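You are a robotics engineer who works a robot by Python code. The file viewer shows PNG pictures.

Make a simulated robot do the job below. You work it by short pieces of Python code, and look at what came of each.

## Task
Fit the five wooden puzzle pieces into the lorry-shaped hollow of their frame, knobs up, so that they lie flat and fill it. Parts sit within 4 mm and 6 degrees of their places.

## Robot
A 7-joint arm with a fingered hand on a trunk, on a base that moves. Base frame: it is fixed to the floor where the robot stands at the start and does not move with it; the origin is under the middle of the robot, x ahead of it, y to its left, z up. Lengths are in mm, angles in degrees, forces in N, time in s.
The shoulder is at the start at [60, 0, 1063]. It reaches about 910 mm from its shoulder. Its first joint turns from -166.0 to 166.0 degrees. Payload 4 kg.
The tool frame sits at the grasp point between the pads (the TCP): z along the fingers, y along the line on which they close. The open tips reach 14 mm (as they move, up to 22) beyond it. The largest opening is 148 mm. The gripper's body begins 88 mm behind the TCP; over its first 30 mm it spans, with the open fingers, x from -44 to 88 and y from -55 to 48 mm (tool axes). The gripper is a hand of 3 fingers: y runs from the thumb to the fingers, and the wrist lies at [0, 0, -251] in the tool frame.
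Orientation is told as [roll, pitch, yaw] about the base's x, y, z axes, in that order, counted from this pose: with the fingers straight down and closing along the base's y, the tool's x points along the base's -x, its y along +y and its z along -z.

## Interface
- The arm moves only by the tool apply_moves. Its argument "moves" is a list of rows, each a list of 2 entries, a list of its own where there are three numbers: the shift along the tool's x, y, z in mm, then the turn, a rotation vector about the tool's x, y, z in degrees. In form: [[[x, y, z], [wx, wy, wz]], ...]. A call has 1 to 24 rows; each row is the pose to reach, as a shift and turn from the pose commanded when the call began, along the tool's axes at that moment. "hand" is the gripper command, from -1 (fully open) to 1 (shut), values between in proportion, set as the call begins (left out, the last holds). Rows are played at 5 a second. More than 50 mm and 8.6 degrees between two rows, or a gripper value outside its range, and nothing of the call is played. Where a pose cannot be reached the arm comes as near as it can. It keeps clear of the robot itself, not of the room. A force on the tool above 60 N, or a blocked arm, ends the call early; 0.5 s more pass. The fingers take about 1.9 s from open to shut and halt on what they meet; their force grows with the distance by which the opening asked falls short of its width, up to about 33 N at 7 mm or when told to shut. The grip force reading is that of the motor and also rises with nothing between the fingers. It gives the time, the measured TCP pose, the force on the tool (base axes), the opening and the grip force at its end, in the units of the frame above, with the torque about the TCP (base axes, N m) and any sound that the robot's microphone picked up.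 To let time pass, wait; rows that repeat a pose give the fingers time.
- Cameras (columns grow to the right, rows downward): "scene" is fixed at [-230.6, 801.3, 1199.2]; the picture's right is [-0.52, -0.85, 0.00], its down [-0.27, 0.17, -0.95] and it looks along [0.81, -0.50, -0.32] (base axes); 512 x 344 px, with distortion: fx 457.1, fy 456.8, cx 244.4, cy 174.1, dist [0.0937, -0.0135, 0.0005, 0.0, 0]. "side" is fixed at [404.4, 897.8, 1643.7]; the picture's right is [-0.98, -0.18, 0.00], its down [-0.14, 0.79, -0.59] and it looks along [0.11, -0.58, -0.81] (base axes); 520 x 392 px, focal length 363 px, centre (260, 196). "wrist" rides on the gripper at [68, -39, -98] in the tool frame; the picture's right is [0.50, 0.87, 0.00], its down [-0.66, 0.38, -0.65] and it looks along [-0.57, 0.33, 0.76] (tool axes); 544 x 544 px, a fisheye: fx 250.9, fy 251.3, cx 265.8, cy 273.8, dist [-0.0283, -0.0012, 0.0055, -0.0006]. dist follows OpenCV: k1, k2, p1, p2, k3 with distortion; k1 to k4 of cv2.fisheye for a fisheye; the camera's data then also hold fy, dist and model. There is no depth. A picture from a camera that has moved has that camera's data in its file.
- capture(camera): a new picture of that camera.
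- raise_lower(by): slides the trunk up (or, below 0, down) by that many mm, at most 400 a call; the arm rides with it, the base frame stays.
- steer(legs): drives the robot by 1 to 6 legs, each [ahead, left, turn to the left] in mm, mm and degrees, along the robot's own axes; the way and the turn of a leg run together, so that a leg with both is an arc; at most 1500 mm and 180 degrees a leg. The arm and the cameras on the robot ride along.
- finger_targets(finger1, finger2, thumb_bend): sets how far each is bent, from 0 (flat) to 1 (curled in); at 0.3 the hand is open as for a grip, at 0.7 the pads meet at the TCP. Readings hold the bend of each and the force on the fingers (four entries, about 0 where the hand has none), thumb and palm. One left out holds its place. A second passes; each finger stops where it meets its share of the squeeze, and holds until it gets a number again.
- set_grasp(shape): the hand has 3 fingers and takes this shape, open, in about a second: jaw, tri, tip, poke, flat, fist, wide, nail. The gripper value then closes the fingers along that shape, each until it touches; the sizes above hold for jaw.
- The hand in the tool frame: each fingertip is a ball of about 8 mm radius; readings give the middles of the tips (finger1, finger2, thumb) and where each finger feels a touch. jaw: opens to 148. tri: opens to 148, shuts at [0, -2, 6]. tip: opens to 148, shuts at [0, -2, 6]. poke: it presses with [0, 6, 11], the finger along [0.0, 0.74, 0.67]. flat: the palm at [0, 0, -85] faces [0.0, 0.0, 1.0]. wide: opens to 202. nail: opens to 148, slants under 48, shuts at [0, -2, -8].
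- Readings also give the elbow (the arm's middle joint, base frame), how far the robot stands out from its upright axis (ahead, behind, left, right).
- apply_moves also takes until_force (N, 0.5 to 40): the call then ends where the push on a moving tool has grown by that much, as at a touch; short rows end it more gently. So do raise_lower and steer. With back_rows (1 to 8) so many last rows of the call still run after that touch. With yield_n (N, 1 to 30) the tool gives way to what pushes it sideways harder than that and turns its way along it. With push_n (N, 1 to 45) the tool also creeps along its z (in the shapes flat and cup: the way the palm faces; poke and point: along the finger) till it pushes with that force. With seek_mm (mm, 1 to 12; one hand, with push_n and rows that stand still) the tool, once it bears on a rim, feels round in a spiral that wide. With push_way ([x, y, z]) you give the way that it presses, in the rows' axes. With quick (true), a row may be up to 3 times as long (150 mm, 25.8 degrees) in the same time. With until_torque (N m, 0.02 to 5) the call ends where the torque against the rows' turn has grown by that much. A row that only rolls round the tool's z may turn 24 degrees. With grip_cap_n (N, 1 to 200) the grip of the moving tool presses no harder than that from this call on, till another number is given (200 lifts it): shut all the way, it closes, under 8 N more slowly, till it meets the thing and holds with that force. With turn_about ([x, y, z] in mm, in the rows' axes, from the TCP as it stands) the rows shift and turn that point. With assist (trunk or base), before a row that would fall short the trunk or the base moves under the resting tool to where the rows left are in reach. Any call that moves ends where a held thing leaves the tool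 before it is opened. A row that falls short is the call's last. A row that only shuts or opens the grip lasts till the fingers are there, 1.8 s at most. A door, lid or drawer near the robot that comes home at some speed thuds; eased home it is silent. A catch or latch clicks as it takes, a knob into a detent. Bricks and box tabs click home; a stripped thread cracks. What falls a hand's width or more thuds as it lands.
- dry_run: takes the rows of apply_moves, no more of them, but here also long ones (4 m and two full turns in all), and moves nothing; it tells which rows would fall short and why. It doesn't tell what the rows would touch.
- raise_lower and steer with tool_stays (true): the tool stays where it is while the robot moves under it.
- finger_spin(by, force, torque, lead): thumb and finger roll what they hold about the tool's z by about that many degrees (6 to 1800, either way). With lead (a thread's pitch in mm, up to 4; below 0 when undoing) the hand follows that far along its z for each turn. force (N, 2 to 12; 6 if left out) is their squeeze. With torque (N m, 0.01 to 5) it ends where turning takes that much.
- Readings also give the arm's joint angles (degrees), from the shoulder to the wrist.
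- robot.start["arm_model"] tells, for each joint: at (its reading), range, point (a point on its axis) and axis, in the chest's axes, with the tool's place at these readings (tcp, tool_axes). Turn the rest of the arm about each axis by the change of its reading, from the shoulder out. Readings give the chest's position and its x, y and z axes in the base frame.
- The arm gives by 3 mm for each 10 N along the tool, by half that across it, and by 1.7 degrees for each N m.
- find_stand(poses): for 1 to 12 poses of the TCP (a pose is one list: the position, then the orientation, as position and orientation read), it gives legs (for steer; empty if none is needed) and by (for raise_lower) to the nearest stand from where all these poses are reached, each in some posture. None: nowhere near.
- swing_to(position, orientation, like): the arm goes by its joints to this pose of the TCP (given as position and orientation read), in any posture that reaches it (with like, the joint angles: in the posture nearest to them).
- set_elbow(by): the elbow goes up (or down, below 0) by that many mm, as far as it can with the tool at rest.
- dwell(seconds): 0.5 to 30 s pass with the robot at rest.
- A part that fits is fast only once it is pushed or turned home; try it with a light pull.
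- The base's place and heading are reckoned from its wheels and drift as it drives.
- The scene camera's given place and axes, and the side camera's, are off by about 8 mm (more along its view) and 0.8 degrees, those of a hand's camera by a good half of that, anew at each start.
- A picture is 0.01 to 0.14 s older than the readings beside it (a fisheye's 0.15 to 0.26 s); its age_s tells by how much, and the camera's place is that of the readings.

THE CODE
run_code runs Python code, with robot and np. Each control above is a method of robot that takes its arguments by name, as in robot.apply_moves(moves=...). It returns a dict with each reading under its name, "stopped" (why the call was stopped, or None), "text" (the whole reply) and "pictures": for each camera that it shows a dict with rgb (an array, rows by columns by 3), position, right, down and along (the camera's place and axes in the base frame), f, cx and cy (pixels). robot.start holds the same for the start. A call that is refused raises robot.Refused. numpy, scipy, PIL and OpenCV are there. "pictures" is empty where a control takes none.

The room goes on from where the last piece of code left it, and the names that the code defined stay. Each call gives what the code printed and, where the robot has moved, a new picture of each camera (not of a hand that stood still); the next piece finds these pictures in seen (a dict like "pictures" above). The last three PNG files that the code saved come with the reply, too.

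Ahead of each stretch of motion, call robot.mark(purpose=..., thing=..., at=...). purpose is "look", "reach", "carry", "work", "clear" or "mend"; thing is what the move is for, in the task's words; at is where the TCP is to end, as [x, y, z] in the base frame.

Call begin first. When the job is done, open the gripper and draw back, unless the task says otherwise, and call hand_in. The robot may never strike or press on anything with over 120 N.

Request:
begin()

```text
The code runs in /workdir/runs/start0.
t: 0.0
position: [354.1, -39.2, 1102.2]
orientation: [0.0, 0.1, 0.0]
force: [-0.2, 0.5, -0.2]
torque: [0.02, -0.01, 0.03]
finger_gap: 147.7
grasp_force: 0.1
shape: jaw
bend: [0.3, 0.3, 0.3]
finger forces: [0.0, 0.0, 0.0, 0.0, 0.0, 0.0]
fingertips: [[70.9, 41.5, 5.5], [-70.9, 41.0, 5.4], [-0.1, -81.8, 5.4]]
joint angles: [13.6, -10.5, 5.3, 115.4, 1.0, 75.1, -98.6]
elbow: [37.3, 7.0, 1398.5]
trunk travel left (down, up): [-498.0, 92.0]
robot x, y, heading: [-0.4, -1.7, 0.0]
stands out: [437.0, 285.0, 342.0, 261.0]
chest position: [-0.2, -0.1, 1064.6]
chest axes: [[1.0, 0.0, 0.0], [0.0, 1.0, -0.0001], [0.0, 0.0001, 1.0]]
at 0 s; pictures: scene, wrist, side
```

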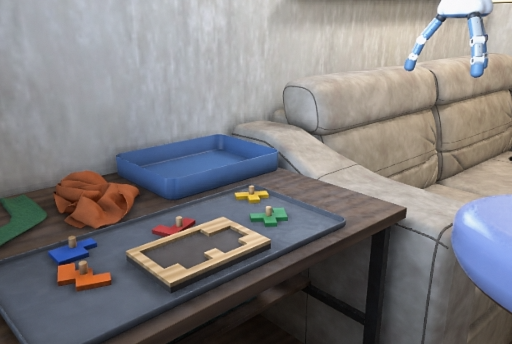

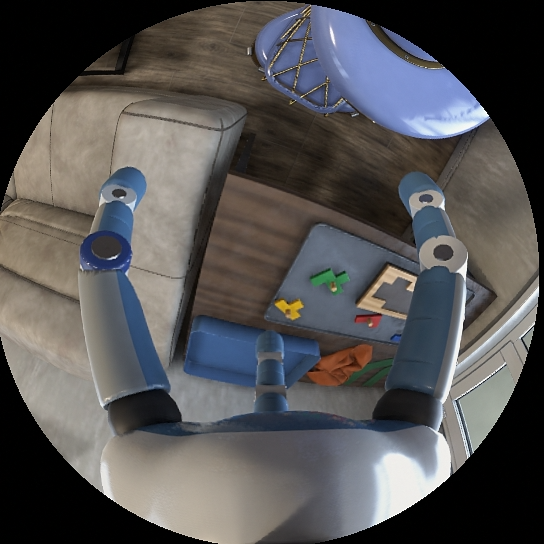

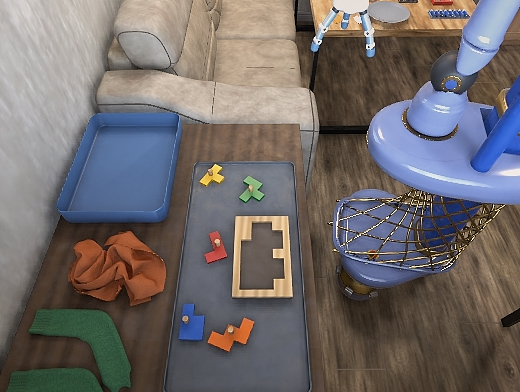

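```python
from PIL import Image
import cv2
s=robot.start
print(s.keys())
for k,v in s['pictures'].items():
    print(k,{a:(b if a!='rgb' else b.shape) for a,b in v.items()})
print(s['arm_model'])
def crop(img,box,sc,name):
    im=Image.fromarray(img).crop(box); im=im.resize((im.width*sc,im.height*sc),Image.BICUBIC); im.save(name)
crop(s['pictures']['side']['rgb'],(160,150,320,370),5,'a.png')
crop(s['pictures']['scene']['rgb'],(30,170,350,320),4,'b.png')
crop(s['pictures']['wrist']['rgb'],(250,220,450,380),5,'c.png')
```

```text
dict_keys(['stopped', 'text', 't', 'position', 'orientation', 'force', 'torque', 'finger_gap', 'grasp_force', 'shape', 'bend', 'finger forces', 'fingertips', 'joint angles', 'elbow', 'trunk travel left (down, up)', 'robot x, y, heading', 'stands out', 'chest position', 'chest axes', 'pictures', 'arm_model'])
scene {'position': array([-230.6,  801.3, 1199.2]), 'right': array([-0.5241, -0.8517,  0.    ]), 'down': array([-0.269 ,  0.1655, -0.9488]), 'along': array([ 0.8081, -0.4972, -0.3158]), 'f': 457.1, 'cx': 244.4, 'cy': 174.1, 'fy': 456.8, 'dist': array([ 0.0937, -0.0135,  0.0005,  0.    ,  0.    ]), 'model': 'radial', 'age_s': 0.045, 'rgb': (344, 512, 3)}
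wrist {'position': array([ 288.1,  -76.8, 1199.8]), 'right': array([-4.995e-01,  8.663e-01,  5.000e-04]), 'down': array([0.6567, 0.3781, 0.6525]), 'along': array([ 0.5651,  0.3262, -0.7578]), 'f': 250.9, 'cx': 265.8, 'cy': 273.8, 'fy': 251.3, 'dist': array([-0.0283, -0.0012,  0.0055, -0.0006]), 'model': 'fisheye', 'age_s': 0.199, 'rgb': (544, 544, 3)}
side {'position': array([ 404.4,  897.8, 1643.7]), 'right': array([-0.9839, -0.1787,  0.    ]), 'down': array([-0.1441,  0.7933, -0.5916]), 'along': array([ 0.1057, -0.582 , -0.8063]), 'f': 362.9, 'cx': 260.0, 'cy': 196.0, 'age_s': 0.025, 'rgb': (392, 520, 3)}
{'at': [13.59, -10.47, 5.32, 115.35, 1.0, 75.07, -98.61], 'range': [[-164.0, 164.0], [-84.0, 118.0], [-147.0, 147.0], [2.0, 147.0], [-164.0, 164.0], [-115.0, 115.0], [-172.0, 172.0]], 'point': [[60.0, -0.1, -161.7], [60.0, -0.1, 0.2], [42.2, 4.2, 99.5], [36.1, 9.2, 337.8], [144.4, -6.6, 346.4], [354.5, -38.4, 289.8], [354.5, -38.4, 219.8]], 'axis': [[0.0, 0.0001, -1.0], [0.235, 0.972, 0.0001], [-0.1766, 0.0426, 0.9834], [0.1453, 0.9892, -0.0168], [0.9553, -0.1447, -0.2576], [0.1498, 0.9887, 0.0001], [0.0, 0.0001, -1.0]], 'slides': [False, False, False, False, False, False, False], 'tcp': [354.5, -38.4, 39.1], 'tool_axes': [[-1.0, 0.0, 0.0], [0.0, 1.0, 0.0001], [0.0, 0.0001, -1.0]]}
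at 0 s; pictures: a.png, b.png, c.png
```

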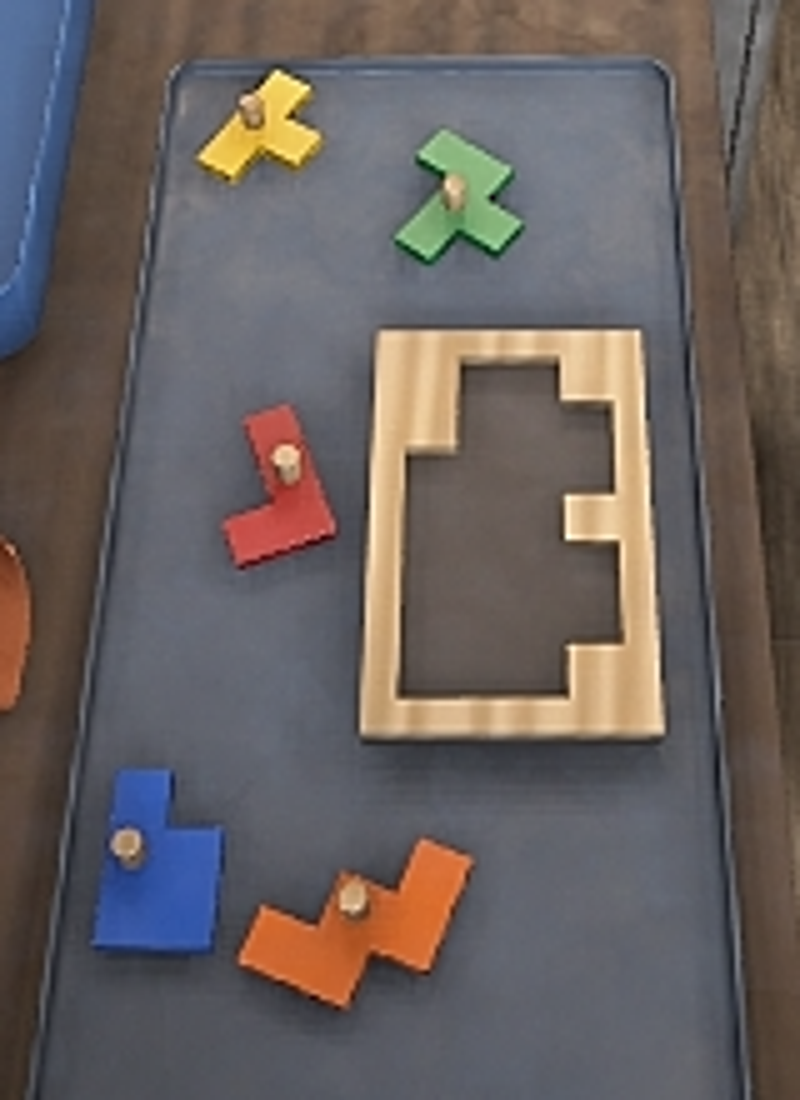

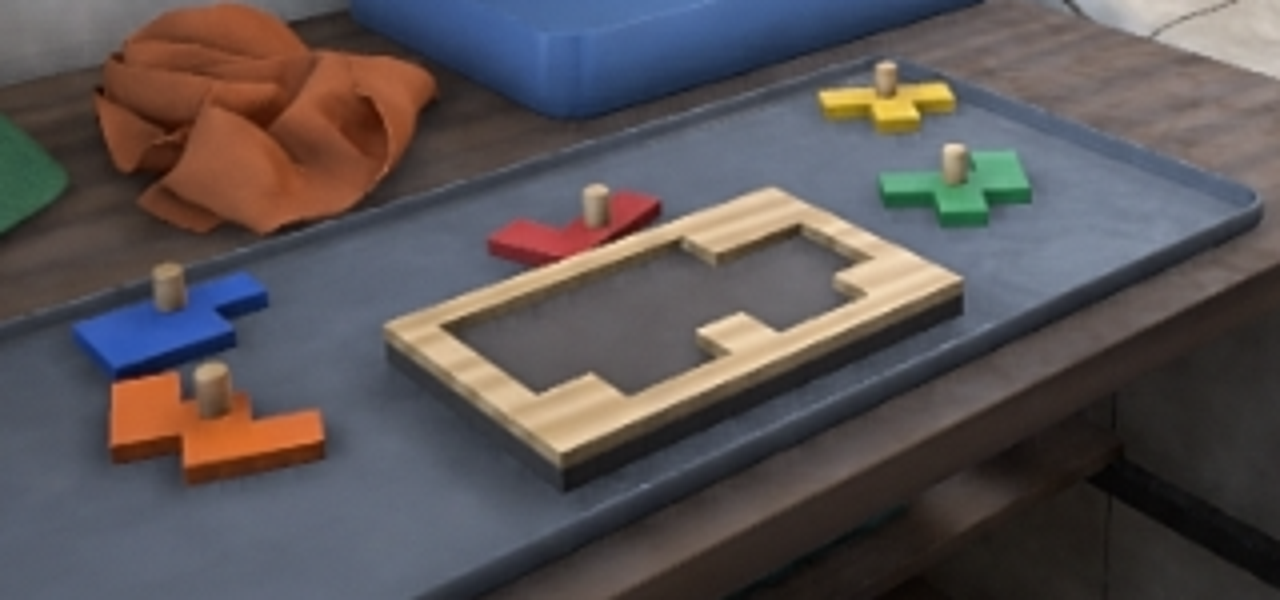

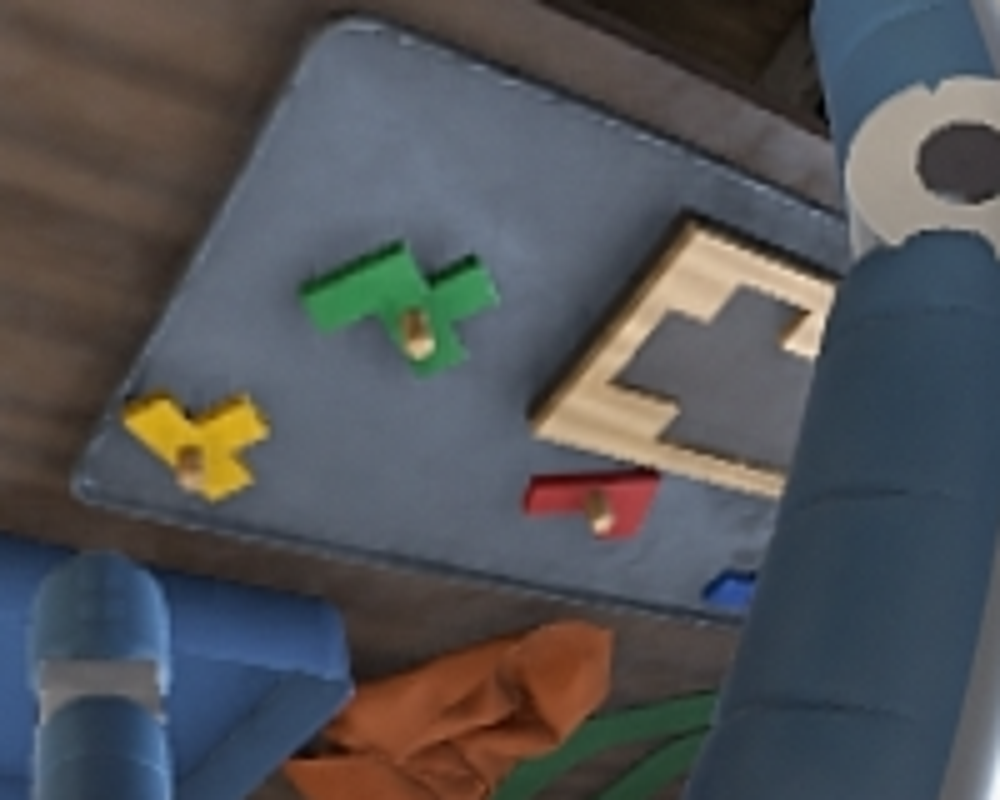

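```python
from scipy.spatial.transform import Rotation as Rot
from scipy.optimize import least_squares
np.set_printoptions(precision=2,suppress=True,linewidth=160)
def camR(c):
    M=np.array([c['right'],c['down'],c['along']],float)
    u,_,vt=np.linalg.svd(M); return u@vt
def proj(c,P):
    P=np.atleast_2d(np.array(P,float)); q=(P-c['position'])@camR(c).T
    fy=c.get('fy',c['f']); m=c.get('model')
    if m=='fisheye':
        r=np.hypot(q[:,0],q[:,1]); th=np.arctan2(r,q[:,2]); k=c['dist']
        td=th*(1+k[0]*th**2+k[1]*th**4+k[2]*th**6+k[3]*th**8)
        x=q[:,0]/np.maximum(r,1e-9)*td; y=q[:,1]/np.maximum(r,1e-9)*td
    else:
        x=q[:,0]/q[:,2]; y=q[:,1]/q[:,2]
        if m=='radial':
            k1,k2,p1,p2,k3=c['dist']; r2=x*x+y*y; d=1+k1*r2+k2*r2**2+k3*r2**3
            x,y=x*d+2*p1*x*y+p2*(r2+2*x*x), y*d+p1*(r2+2*y*y)+2*p2*x*y
    return np.stack([c['f']*x+c['cx'],fy*y+c['cy']],1)
def ray(c,uv):
    uv=np.atleast_2d(np.array(uv,float)); fy=c.get('fy',c['f']); m=c.get('model')
    x=(uv[:,0]-c['cx'])/c['f']; y=(uv[:,1]-c['cy'])/fy
    if m=='fisheye':
        td=np.hypot(x,y); th=td.copy(); k=c['dist']
        for _ in range(20): th=td/(1+k[0]*th**2+k[1]*th**4+k[2]*th**6+k[3]*th**8)
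        d=np.stack([np.sin(th)*x/np.maximum(td,1e-9),np.sin(th)*y/np.maximum(td,1e-9),np.cos(th)],1)
    else:
        if m=='radial':
            p=cv2.undistortPoints(np.stack([x,y],1)[:,None,:],np.eye(3),np.array(c['dist']))[:,0]; x,y=p[:,0],p[:,1]
        d=np.stack([x,y,np.ones_like(x)],1); d/=np.linalg.norm(d,axis=1)[:,None]
    return d@camR(c)
def onz(c,uv,z):
    d=ray(c,uv); t=(z-c['position'][2])/d[:,2]; return c['position']+d*t[:,None]
def tri(obs):
    A=np.zeros((3,3));b=np.zeros(3)
    for c,uv in obs:
        d=ray(c,uv)[0]; M=np.eye(3)-np.outer(d,d); A+=M; b+=M@c['position']
    P=np.linalg.solve(A,b)
    return P,[np.round(proj(c,P)[0]-uv,1) for c,uv in obs]
P0=s['pictures']
def cs(x,y): return np.array([160+(x+.5)/5-.5,150+(y+.5)/5-.5])
def cc(x,y): return np.array([30+(x+.5)/4-.5,170+(y+.5)/4-.5])
def cw(x,y): return np.array([250+(x+.5)/5-.5,220+(y+.5)/5-.5])
pts={'f_farleft':(cs(378,329),cc(775,186),cw(533,430)),'f_farright':(cs(642,329),cc(963,281),cw(692,222)),'f_nearright':(cs(665,734),cc(562,458),None),'f_nearleft':(cs(360,734),cc(385,327),None),
'ky':(cs(250,103),cc(886,66),cw(190,477)),'kg':(cs(454,184),cc(955,148),cw(419,346)),'kr':(cs(286,458),cc(596,189),cw(601,521)),'kb':(cs(126,843),cc(168,270),None),'ko':(cs(353,895),cc(211,369),None)}
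for k,(a,b,c) in pts.items():
    print(k,tri([(P0['side'],a),(P0['scene'],b)]), tri([(P0['side'],a),(P0['scene'],b),(P0['wrist'],c)]) if c is not None else '')
r=robot.capture(camera='side'); print(r.keys(), r['pictures'].keys())
```

```text
f_farleft (array([570.86, 363.55, 798.45]), [array([ 0.3, -0.6]), array([-0.7,  0.5])]) (array([573.54, 358.76, 791.89]), [array([-0.2, -0.9]), array([0.6, 2.4]), array([0.4, 1.6])])
f_farright (array([426.6 , 338.26, 797.36]), [array([ 0.1, -0.2]), array([-0.2,  0.1])]) (array([430.05, 331.84, 789.88]), [array([-1. , -0.8]), array([1.4, 2.1]), array([1.1, 1.2])])
f_nearright (array([384.48, 565.04, 795.86]), [array([ 0.2, -0.7]), array([-0.9,  0.6])]) 
f_nearleft (array([529.04, 591.25, 796.78]), [array([ 0.2, -0.9]), array([-1.1,  0.6])]) 
ky (array([680.87, 222.85, 806.64]), [array([ 0.3, -0.7]), array([-0.8,  0.5])]) (array([684.32, 216.11, 798.81]), [array([ 0.1, -0.8]), array([0.8, 2.6]), array([0.3, 2.3])])
kg (array([547.53, 261.75, 806.61]), [array([ 0.3, -0.7]), array([-0.8,  0.6])]) (array([550.68, 255.81, 800.29]), [array([-0.3, -1.1]), array([0.6, 2.2]), array([0.7, 1.4])])
kr (array([598.94, 456.08, 807.45]), [array([ 0.3, -0.9]), array([-1. ,  0.6])]) (array([604.76, 449.99, 798.31]), [array([-0.9, -1.5]), array([0.7, 3. ]), array([1. , 1.2])])
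kb (array([621.82, 664.41, 806.56]), [array([ 0.2, -0.9]), array([-1. ,  0.5])]) 
ko (array([513.99, 669.24, 806.55]), [array([ 0.1, -0.6]), array([-0.8,  0.4])]) 
dict_keys(['stopped', 'text', 'taken', 'pictures']) dict_keys(['side'])
at 0 s; pictures: none, as the robot has not moved
```

```python
def rect(c,z,x0,x1,y0,y1,sc=3):
    # top view: picture right = -x, down = +y (as side camera)
    xs=np.arange(x1,x0,-1/sc); ys=np.arange(y0,y1,1/sc)
    X,Y=np.meshgrid(xs,ys); P=np.stack([X.ravel(),Y.ravel(),np.full(X.size,z)],1)
    uv=proj(c,P).astype(np.float32)
    return cv2.remap(c['rgb'],uv[:,0].reshape(X.shape),uv[:,1].reshape(X.shape),cv2.INTER_CUBIC)
a=rect(P0['side'],792,360,740,160,740,2); b=rect(P0['scene'],792,360,740,160,740,2)
Image.fromarray(np.hstack([a,b])).save('a.png')
```

```text
at 0 s; pictures: a.png
```

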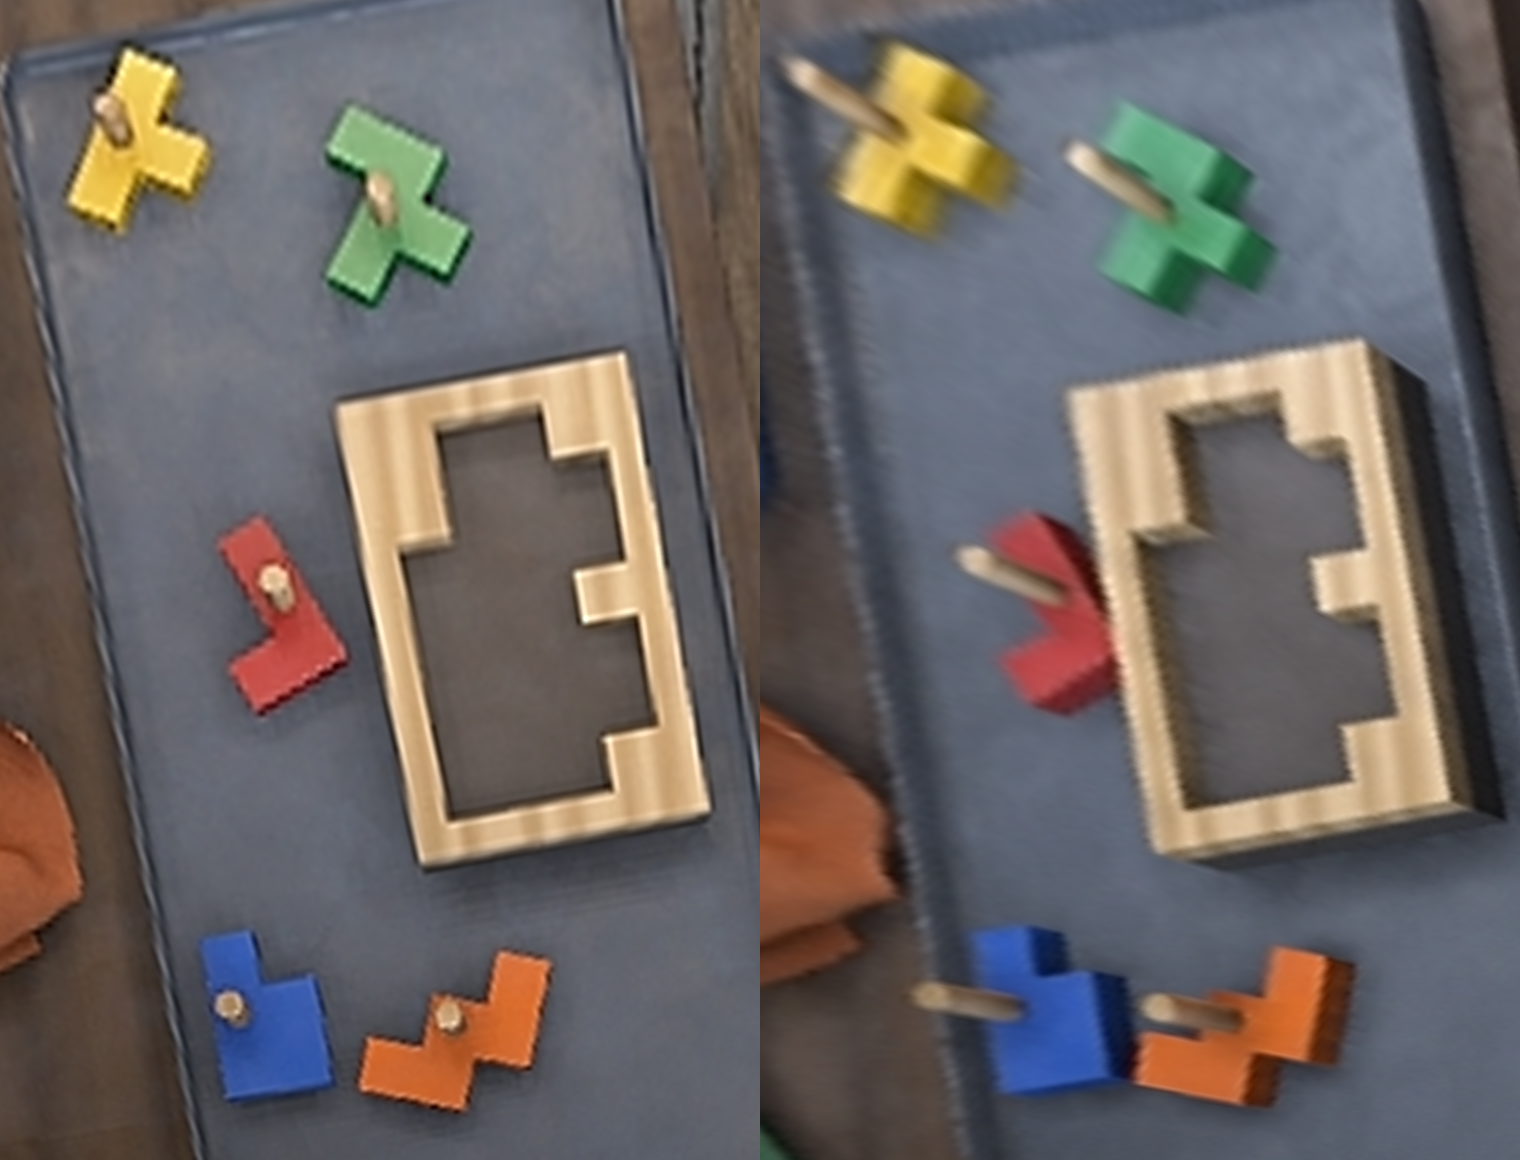

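```python
H={(1,0),(2,0),(1,1),(2,1),(3,1)}|{(c,r) for r in (2,4,5) for c in range(4)}|{(c,r) for r in (3,6) for c in range(3)}
PC={'yellow':[(0,0),(0,-1),(0,1),(1,0)],'green':[(0,0),(0,1),(1,0),(0,-1),(-1,-1)],'red':[(0,0),(0,-1),(0,1),(-1,1)],'blue':[(0,0),(0,-1),(1,0),(0,1),(1,1)],'orange':[(0,0),(1,0),(1,-1),(0,1),(-1,1)]}
def rotc(cells,k):
    for _ in range(k%4): cells=[(-r,c) for c,r in cells]  # clockwise in picture
    return cells
sols=[]
def solve(free,left,cur):
    if not left: sols.append(dict(cur)); return
    n=left[0]
    for k in range(4):
        cl=rotc(PC[n],k)
        for a in free:
            S={(a[0]+c,a[1]+r) for c,r in cl}
            if S<=free: solve(free-S,left[1:],cur+[(n,(a,k))])
solve(H,list(PC),[])
for so in sols:
    print(so); g=[['.']*4 for _ in range(7)]
    for n,(a,k) in so.items():
        for i,(c,r) in enumerate(rotc(PC[n],k)): g[a[1]+r][a[0]+c]=n[0].upper() if i==0 else n[0]
    print('\n'.join(' '.join(x) for x in g))
```

```text
{'yellow': ((1, 4), 2), 'green': ((1, 2), 3), 'red': ((1, 6), 1), 'blue': ((2, 4), 0), 'orange': ((2, 1), 3)}
. o o .
. g O o
g G g o
g y b .
y Y B b
r y b b
r R r .
at 0 s; pictures: none, as the robot has not moved
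```

```python
crop(P0['side']['rgb'],(260,0,520,392),3,'a.png')
crop(P0['wrist']['rgb'],(0,0,544,544),2,'b.png')
crop(P0['scene']['rgb'],(0,0,512,344),3,'c.png')
print('table edge',onz(P0['side'],[(300,124),(311,300),(323,391)],775))
print('table edge scene',onz(P0['scene'],[(406,208),(160,335)],775))
print('base floor',onz(P0['side'],[(340,285),(355,298),(378,297),(336,205),(335,245),(400,270)],50))
poses=[[681,223,805,0,0,0],[622,664,805,0,0,0],[514,669,805,0,0,0],[480,465,805,0,0,0]]
print(robot.find_stand(poses=poses))
```

```text
table edge [[436.99 -59.43 775.  ]
 [338.65 559.69 775.  ]
 [294.26 753.46 775.  ]]
table edge scene [[435.69 -60.29 775.  ]
 [302.02 614.08 775.  ]]
base floor [[ 158.93  182.71   50.  ]
 [  89.18  232.75   50.  ]
 [ -13.05  209.46   50.  ]
 [ 202.66 -266.55   50.  ]
 [ 193.82  -22.74   50.  ]
 [-117.     56.66   50.  ]]
{'stopped': None, 'text': 'legs: [[150.0, 375.0, 0.0]]\nby: 0.0', 'legs': [[150.0, 375.0, 0.0]], 'by': 0.0, 'pictures': {}}
at 0 s; pictures: scene, wrist, side, a.png, b.png, c.png
```

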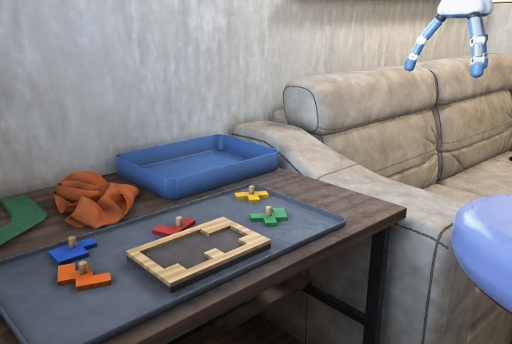

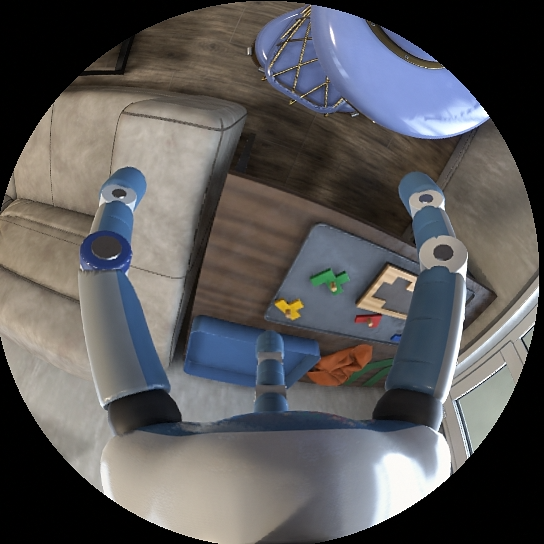

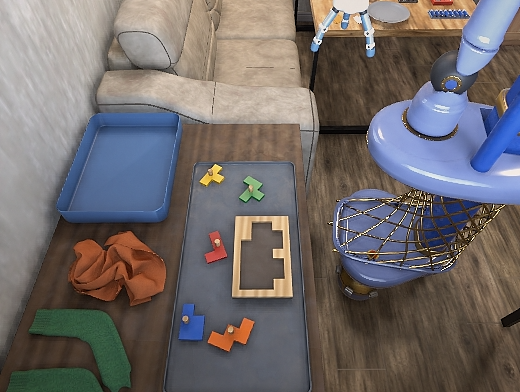

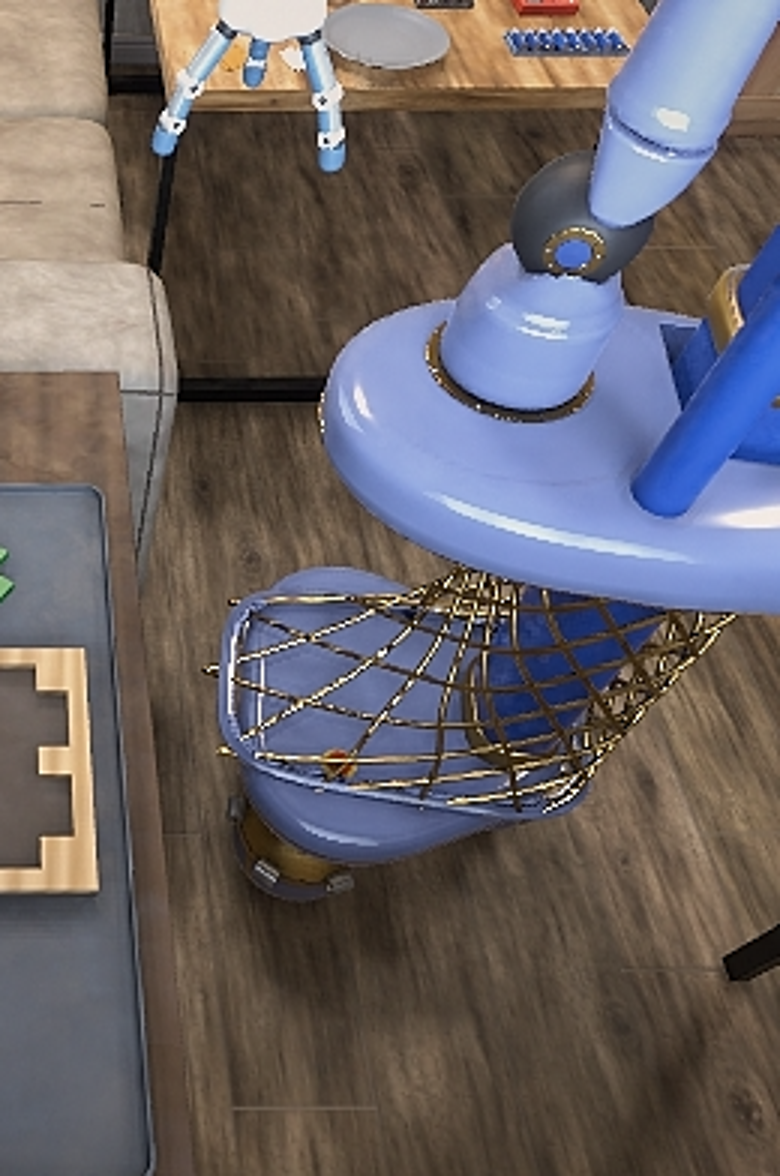

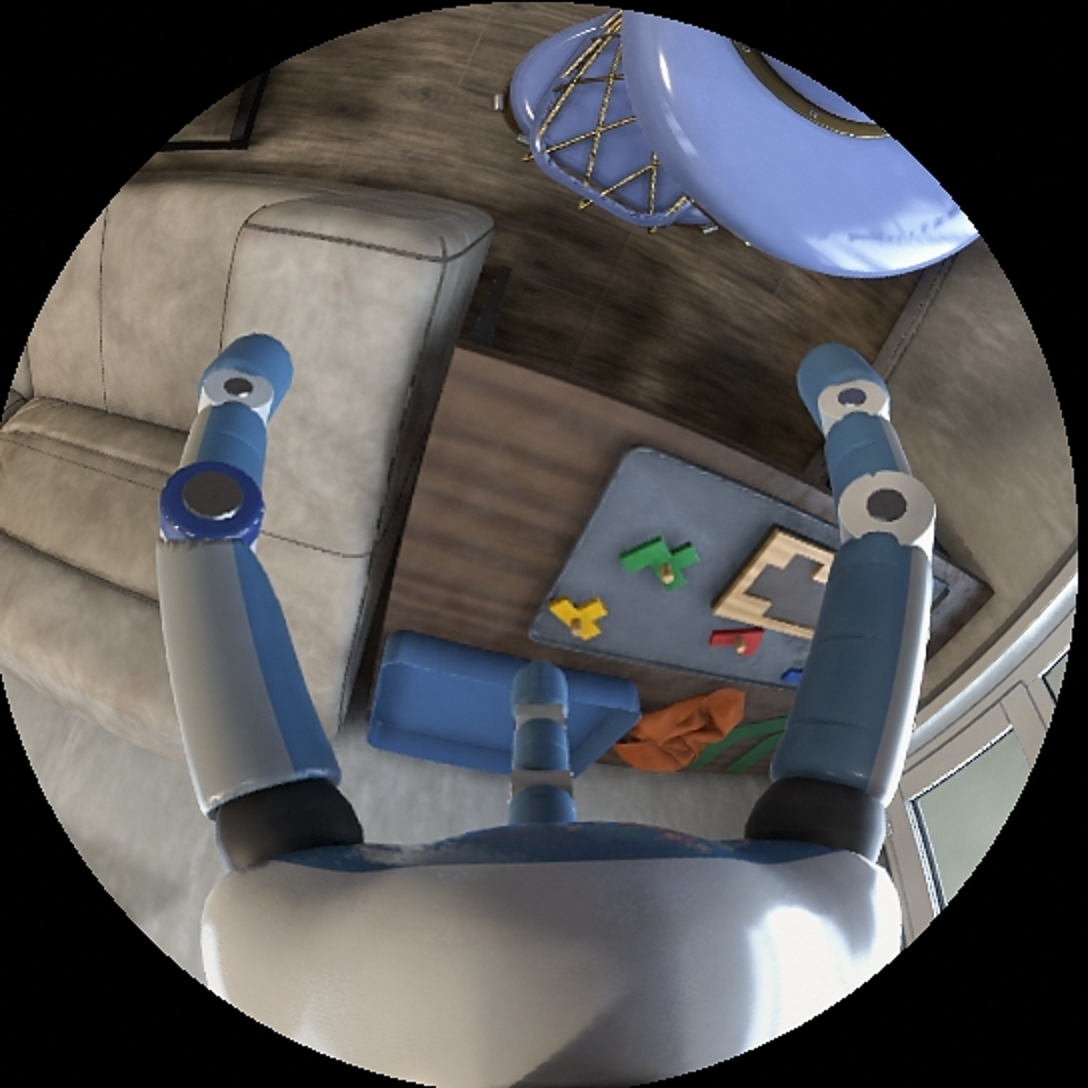

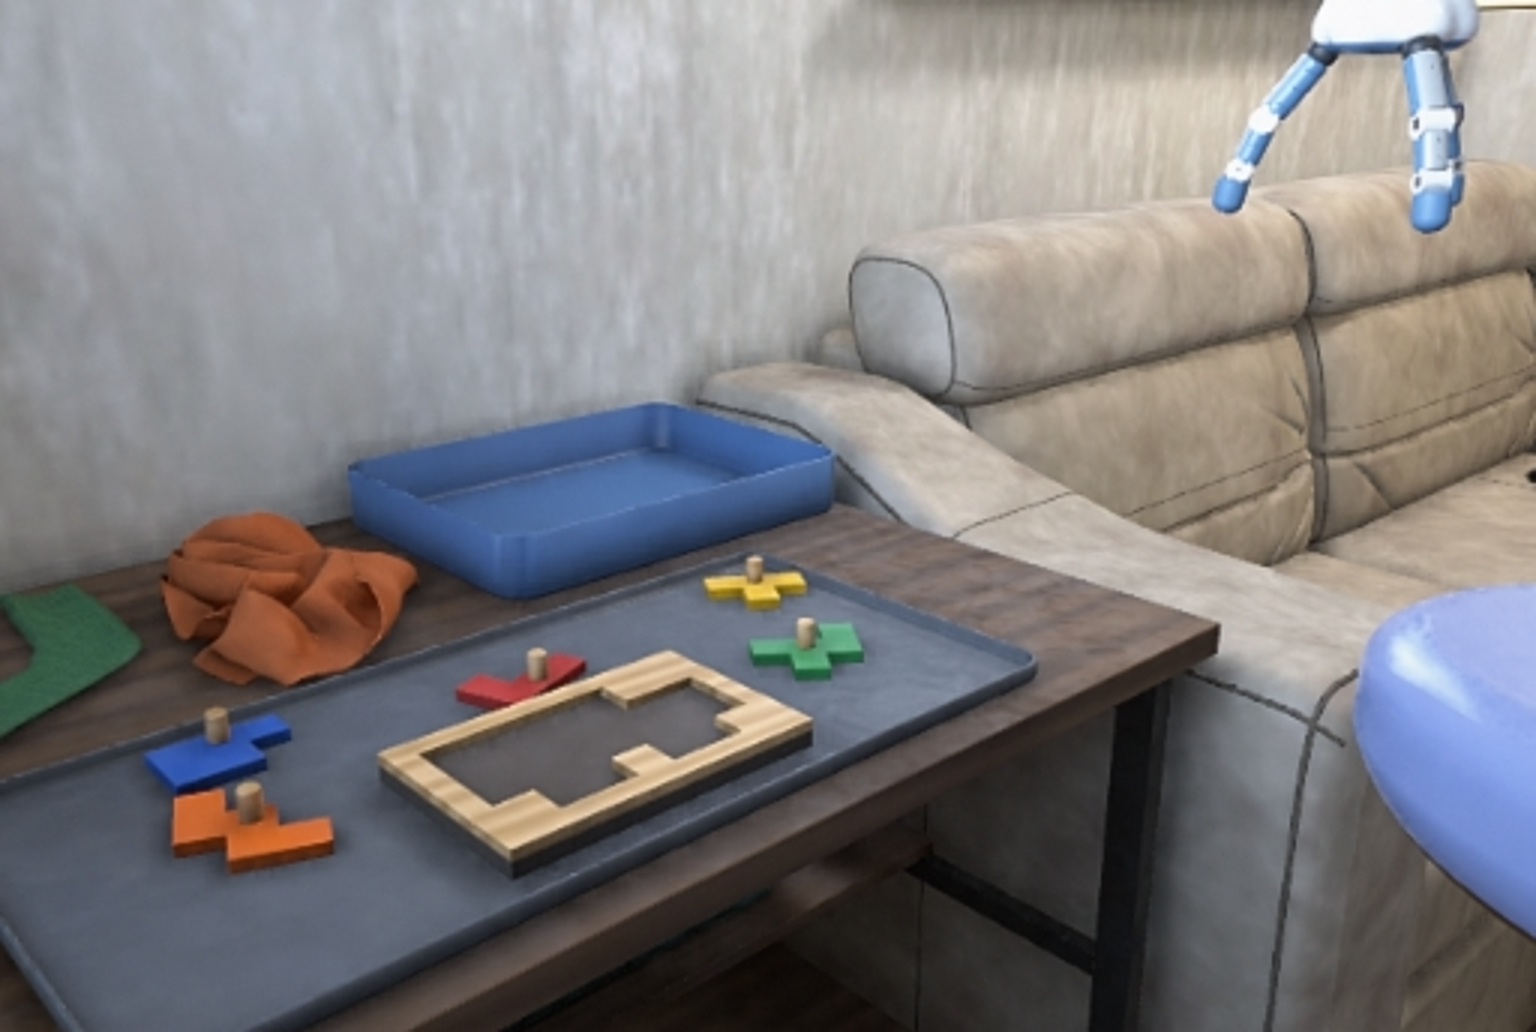

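```python
for z in (820,860,900): print('disc',z,onz(P0['side'],[(367,137),(400,181),(500,203)],z), onz(P0['scene'],[(452,235)],z), onz(P0['wrist'],[(380,127),(430,138)],z))
for z in (150,250,350): print('base',z,onz(P0['side'],[(329,223),(334,250),(337,201)],z), onz(P0['wrist'],[(292,103),(263,79),(326,114)],z))
print('leg',onz(P0['side'],[(503,324)],0),onz(P0['side'],[(519,313)],0))
print(tri([(P0['side'],np.array([329,223.])),(P0['wrist'],np.array([292,103.]))]))
am=s['arm_model']; AX=np.array(am['axis']); AX/=np.linalg.norm(AX,axis=1)[:,None]; PT=np.array(am['point']); Q0=np.array(am['at']); RG=np.array(am['range'])
def fk(q,chest=np.array([0,0,1064.6]),head=0,all=False):
    p=np.array(am['tcp'],float); Rm=np.array(am['tool_axes']).T.copy(); el=PT[3].copy()
    for i in range(6,-1,-1):
        Ri=Rot.from_rotvec(AX[i]*np.radians(q[i]-Q0[i])).as_matrix()
        p=PT[i]+Ri@(p-PT[i]); Rm=Ri@Rm
        if i<3: el=PT[i]+Ri@(el-PT[i])
    Hh=Rot.from_euler('z',head,degrees=True).as_matrix()
    return (chest+Hh@p,Hh@Rm,chest+Hh@el) if all else (chest+Hh@p,Hh@Rm)
RB=np.diag([-1.,1,-1])
def ori2R(o): return Rot.from_euler('xyz',o,degrees=True).as_matrix()@RB
def ik(p,o,q0,chest,head):
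    Rt=ori2R(o)
    def f(q):
        a,b=fk(q,chest,head)
        return np.r_[a-p,300*Rot.from_matrix(b@Rt.T).as_rotvec(),0.02*(q[2]-5),0.001*(q-q0)]
    r=least_squares(f,q0); return r.x,np.linalg.norm(r.fun[:6])
for nm,p in [('y',[681,223,800]),('g',[548,262,800]),('r',[599,456,800]),('b',[622,664,800]),('o',[514,669,800]),('f',[470,470,805])]:
    print(nm,ik(np.array(p),[0,0,0],Q0,np.array([45,390,1064.6]),10))
```

```text
disc 820 [[ 217.68   11.93  820.  ]
 [ 122.14  177.42  820.  ]
 [-147.4   207.85  820.  ]] [[234.63  64.11 820.  ]] [[224.71  90.35 820.  ]
 [172.55 175.79 820.  ]]
disc 860 [[ 226.75   54.95  860.  ]
 [ 135.85  212.4   860.  ]
 [-120.6   241.35  860.  ]] [[185.55 141.87 860.  ]] [[231.38  72.75 860.  ]
 [184.72 149.18 860.  ]]
disc 900 [[235.81  97.97 900.  ]
 [149.55 247.38 900.  ]
 [-93.81 274.86 900.  ]] [[136.48 219.63 900.  ]] [[238.06  55.15 900.  ]
 [196.89 122.58 900.  ]]
base 150 [[ 242.63  -80.66  150.  ]
 [ 210.04   61.97  150.  ]
 [ 211.75 -219.17  150.  ]] [[ 254.29   23.07  150.  ]
 [ 222.49 -126.4   150.  ]
 [ 216.63  162.07  150.  ]]
base 250 [[ 253.46  -15.15  250.  ]
 [ 223.05  117.92  250.  ]
 [ 224.64 -144.39  250.  ]] [[ 257.51   13.55  250.  ]
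 [ 228.74 -121.67  250.  ]
 [ 223.44  139.32  250.  ]]
base 350 [[264.29  50.35 350.  ]
 [236.07 173.88 350.  ]
 [237.54 -69.61 350.  ]] [[ 260.73    4.04  350.  ]
 [ 234.99 -116.95  350.  ]
 [ 230.25  116.56  350.  ]]
leg [[-573.71  214.54    0.  ]] [[-655.62  149.62    0.  ]]
(array([258.18,   9.96, 288.4 ]), [array([-0.1, -0. ]), array([ 0.1, -0.1])])
y (array([  29.6 ,   61.13,    4.97,   61.89,   -5.19,   57.17, -104.37]), np.float64(4.130088766890519e-05))
g (array([  31.14,   41.26,    4.96,  103.73,   -5.68,   35.24, -102.76]), np.float64(1.3312180473755837e-05))
r (array([  7.18,  45.14,   4.95,  95.43,  -5.51,  39.66, -79.43]), np.float64(1.630584906995996e-05))
b (array([-14.17,  57.01,   4.96,  70.46,  -5.24,  52.74, -59.94]), np.float64(3.318024641209837e-05))
o (array([-19.59,  44.18,   4.94,  97.47,  -5.54,  38.58, -52.52]), np.float64(2.7515678439017747e-05))
f (array([  3.52,  31.08,   4.93, 124.41,  -6.11,  24.72, -73.73]), np.float64(2.8551453695711562e-05))
at 0 s; pictures: none, as the robot has not moved
```

```python
robot.mark(purpose='reach',thing='red puzzle piece',at=[600,453,800])
r=robot.steer(legs=[[79,385,10]])
print(r['text'])
```

```text
t: 2.9
position: [399.0, 424.8, 1101.6]
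orientation: [0.0, 0.0, 10.1]
force: [0.5, -0.2, 0.3]
torque: [0.03, 0.02, 0.02]
finger_gap: 147.7
grasp_force: 0.1
shape: jaw
bend: [0.3, 0.3, 0.3]
finger forces: [0.0, 0.1, 0.0, 0.0, 0.1, 0.1]
fingertips: [[70.9, 41.5, 5.5], [-70.9, 41.0, 5.4], [-0.1, -81.8, 5.4]]
joint angles: [13.6, -10.5, 5.3, 115.4, 1.0, 75.1, -98.6]
elbow: [79.0, 415.6, 1400.6]
trunk travel left (down, up): [-498.0, 92.0]
robot x, y, heading: [46.1, 406.2, 10.2]
stands out: [437.0, 319.0, 342.0, 296.0]
chest position: [44.1, 400.9, 1063.3]
chest axes: [[0.9841, 0.1774, -0.0002], [-0.1774, 0.9841, -0.0002], [0.0002, 0.0002, 1.0]]
at 3 s; pictures: scene, wrist, side
```

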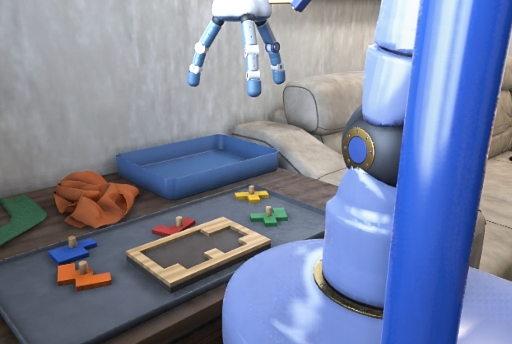

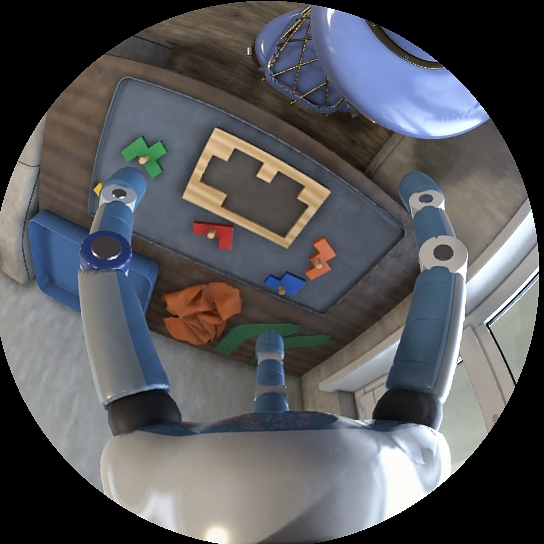

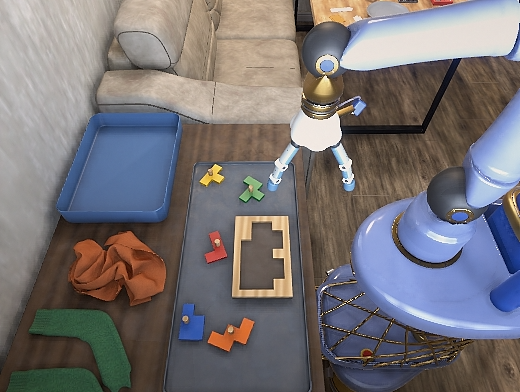

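```python
LOG=[]
def keep(tag,rd=None):
    c=robot.capture(camera='wrist')['pictures']['wrist']
    LOG.append(dict(tag=tag,cam=c,rd=rd)); return c
c1=keep('stand',r)
print({k:v for k,v in c1.items() if k!='rgb'})
a=rect(c1,790,360,740,160,740,2); b=rect(P0['side'],790,360,740,160,740,2)
Image.fromarray(np.hstack([a,b])).save('a.png')
crop(c1['rgb'],(80,90,370,320),4,'b.png')
```

```text
{'position': array([ 342.1,  376.1, 1199.9]), 'right': array([-0.65,  0.76, -0.  ]), 'down': array([0.58, 0.49, 0.65]), 'along': array([ 0.5 ,  0.42, -0.76]), 'f': 250.9, 'cx': 265.8, 'cy': 273.8, 'fy': 251.3, 'dist': array([-0.03, -0.  ,  0.01, -0.  ]), 'model': 'fisheye', 'age_s': 0.202}
at 3 s; pictures: a.png, b.png
```

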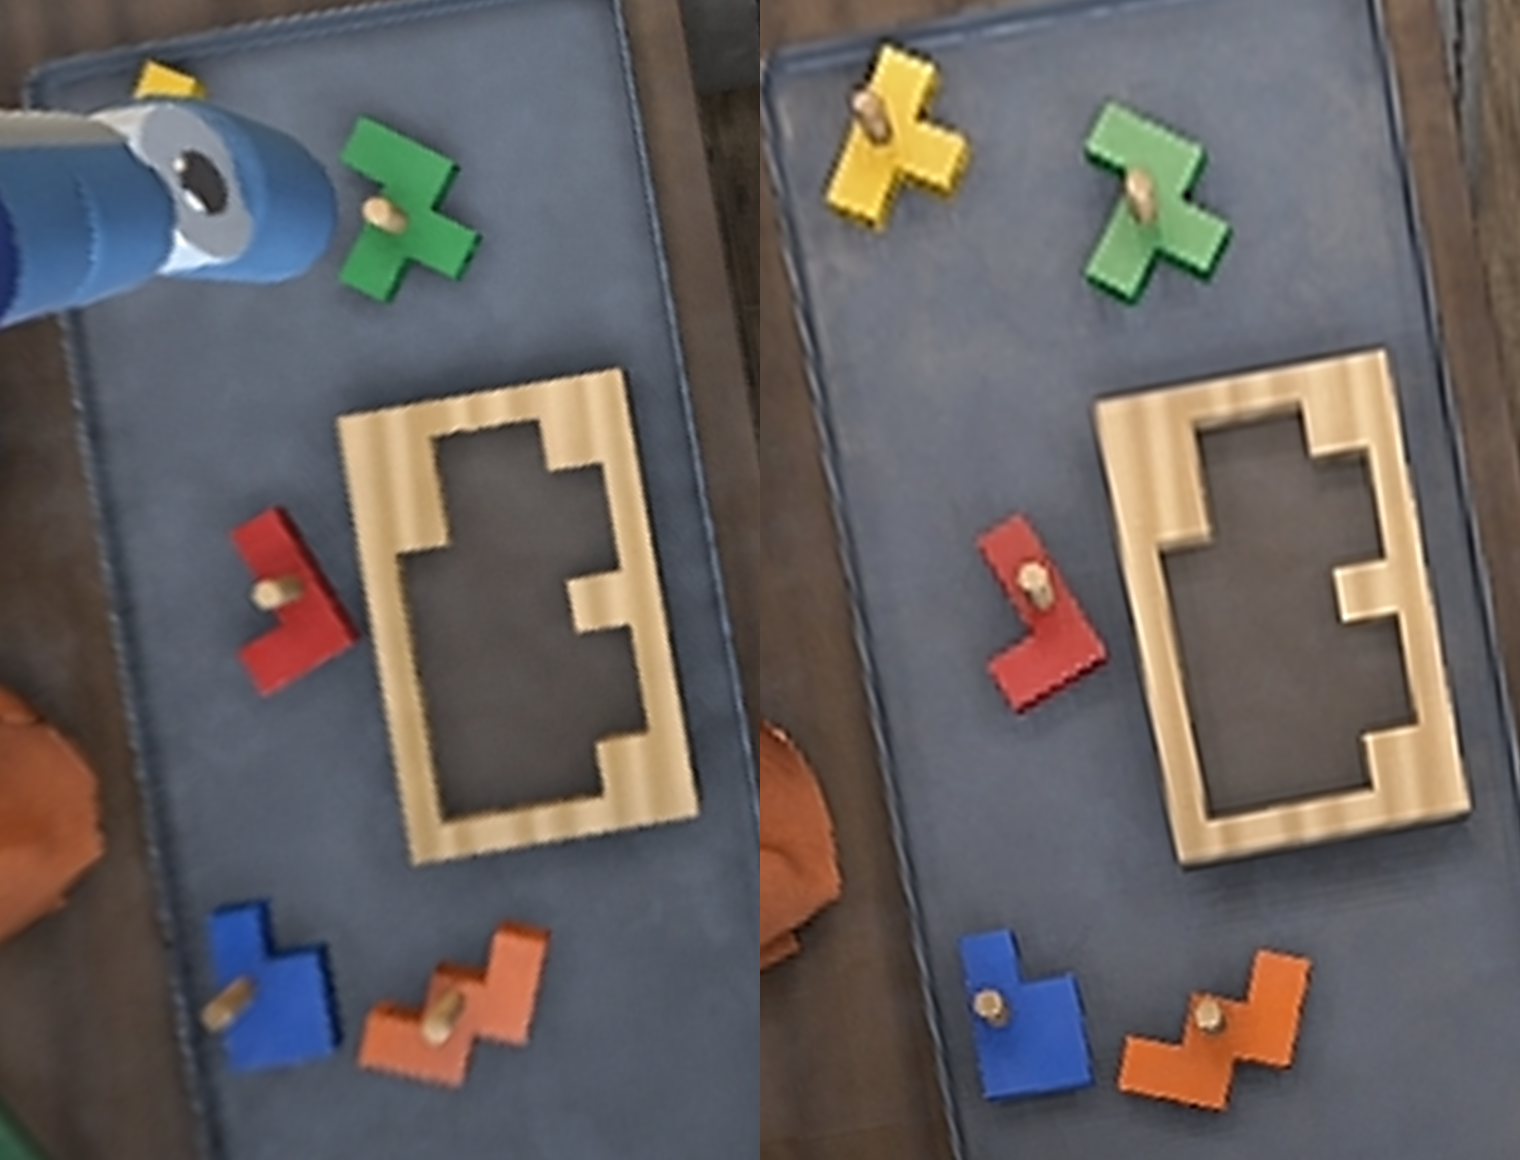

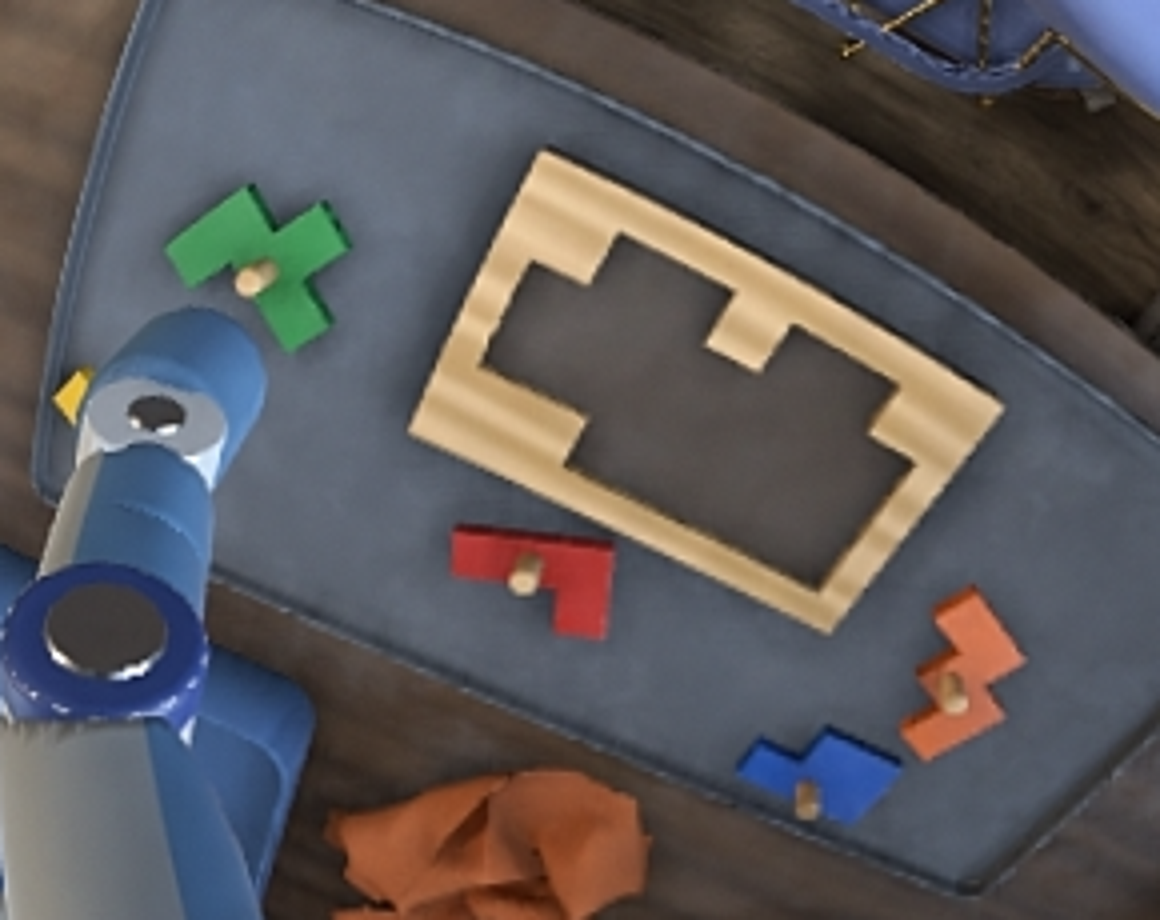

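```python
cmdP=np.array(r['position'],float); cmdR=ori2R(r['orientation'])
last=r
def yawR(y): return ori2R([0,0,y])
def getyaw(Rm): 
    M=Rm@RB; return np.degrees(np.arctan2(M[1,0],M[0,0]))
cmdYaw=getyaw(cmdR)
def rows_from(poses):
    return [[list(map(float,cmdR.T@(p-cmdP))),list(map(float,np.degrees(Rot.from_matrix(cmdR.T@Rm).as_rotvec())))] for p,Rm in poses]
def plan(way,yaw,vmax=42,wmax=8.0,n=None,yspan=(0,1)):
    # smooth path: Bezier through control points 'way' from the commanded pose, eased timing
    from scipy.special import comb
    C=np.array([cmdP]+[np.array(w,float) for w in way]); m=len(C)-1
    u=np.linspace(0,1,400); B=sum(comb(m,i)*(u**i*(1-u)**(m-i))[:,None]*C[i] for i in range(m+1))
    L=np.r_[0,np.cumsum(np.linalg.norm(np.diff(B,axis=0),axis=1))]
    tilt=Rot.from_matrix(cmdR@yawR(cmdYaw).T).as_rotvec()
    for N in ([n] if n else range(2,25)):
        t=np.arange(1,N+1)/N; a=min(0.2,1.5/N) if N>3 else 0.33
        e=np.where(t<a,t*t/(2*a),np.where(t>1-a,1-a-(1-t)**2/(2*a),t-a/2))/(1-a)
        Pp=np.stack([np.interp(e*L[-1],L,B[:,k]) for k in range(3)],1) if L[-1]>1e-6 else np.tile(B[-1],(N,1))
        ey=np.clip((e-yspan[0])/(yspan[1]-yspan[0]),0,1); Y=cmdYaw+(yaw-cmdYaw)*ey
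        if n or (np.linalg.norm(np.diff(np.vstack([cmdP,Pp]),axis=0),axis=1).max()<=vmax and np.abs(np.diff(np.r_[cmdYaw,Y])).max()<=wmax): break
    else: raise Exception('too long')
    return [(Pp[i],Rot.from_rotvec(tilt*(1-e[i])).as_matrix()@yawR(Y[i])) for i in range(N)],yaw
def show(r):
    print({k:r.get(k) for k in ['t','stopped','position','orientation','force','torque','finger_gap','grasp_force','finger forces','fingertips','joint angles','chest position']})
    for l in r['text'].split('\n'):
        if not any(l.startswith(k) for k in ['t:','position','orientation','force:','torque','finger','grasp_force','shape','bend','joint','elbow','trunk','robot x','stands','chest']): print('  >',l)
def run(pl,**kw):
    global cmdP,cmdR,cmdYaw,last
    poses,yaw=pl
    r=robot.apply_moves(moves=rows_from(poses),**kw); last=r
    if r['stopped'] is None: cmdP,cmdR=poses[-1][0].copy(),poses[-1][1].copy(); cmdYaw=yaw
    else:
        cmdP=np.array(r['position'],float); cmdR=ori2R(r['orientation']); y=getyaw(cmdR); cmdYaw=y+360*np.round((yaw-y)/360)
    show(r); return r
pl=plan([[520,445,1050],[598,452,960],[598,452,875]],10)
print(len(pl[0]), robot.dry_run(moves=rows_from(pl[0]))['text'])
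robot.mark(purpose='reach',thing='red puzzle piece',at=[598,452,800])
r=run(pl,hand=0.45)
c2=keep('red_hover',r)
crop(c2['rgb'],(0,0,544,544),2,'a.png')
```

```text
10 every row is in reach
fingertips at the last pose, as now bent (base frame): [[521.0, 481.0, 870.0], [661.0, 506.0, 870.0], [613.0, 372.0, 870.0]]
{'t': 5.4, 'stopped': None, 'position': [597.2, 450.1, 875.2], 'orientation': [0.0, 0.1, 10.1], 'force': [0.2, 0.5, 0.4], 'torque': [-0.02, 0.01, 0.01], 'finger_gap': 37.0, 'grasp_force': 0.1, 'finger forces': [0.0, 0.0, 0.0, 0.0, 0.0, 0.0], 'fingertips': [[14.3, 9.4, 2.3], [-15.4, 8.9, 2.5], [0.1, -22.3, 4.2]], 'joint angles': [9.9, 36.7, 6.1, 94.8, -4.8, 48.8, -91.8], 'chest position': [44.0, 400.4, 1063.4]}
at 5 s; pictures: scene, wrist, side, a.png
```

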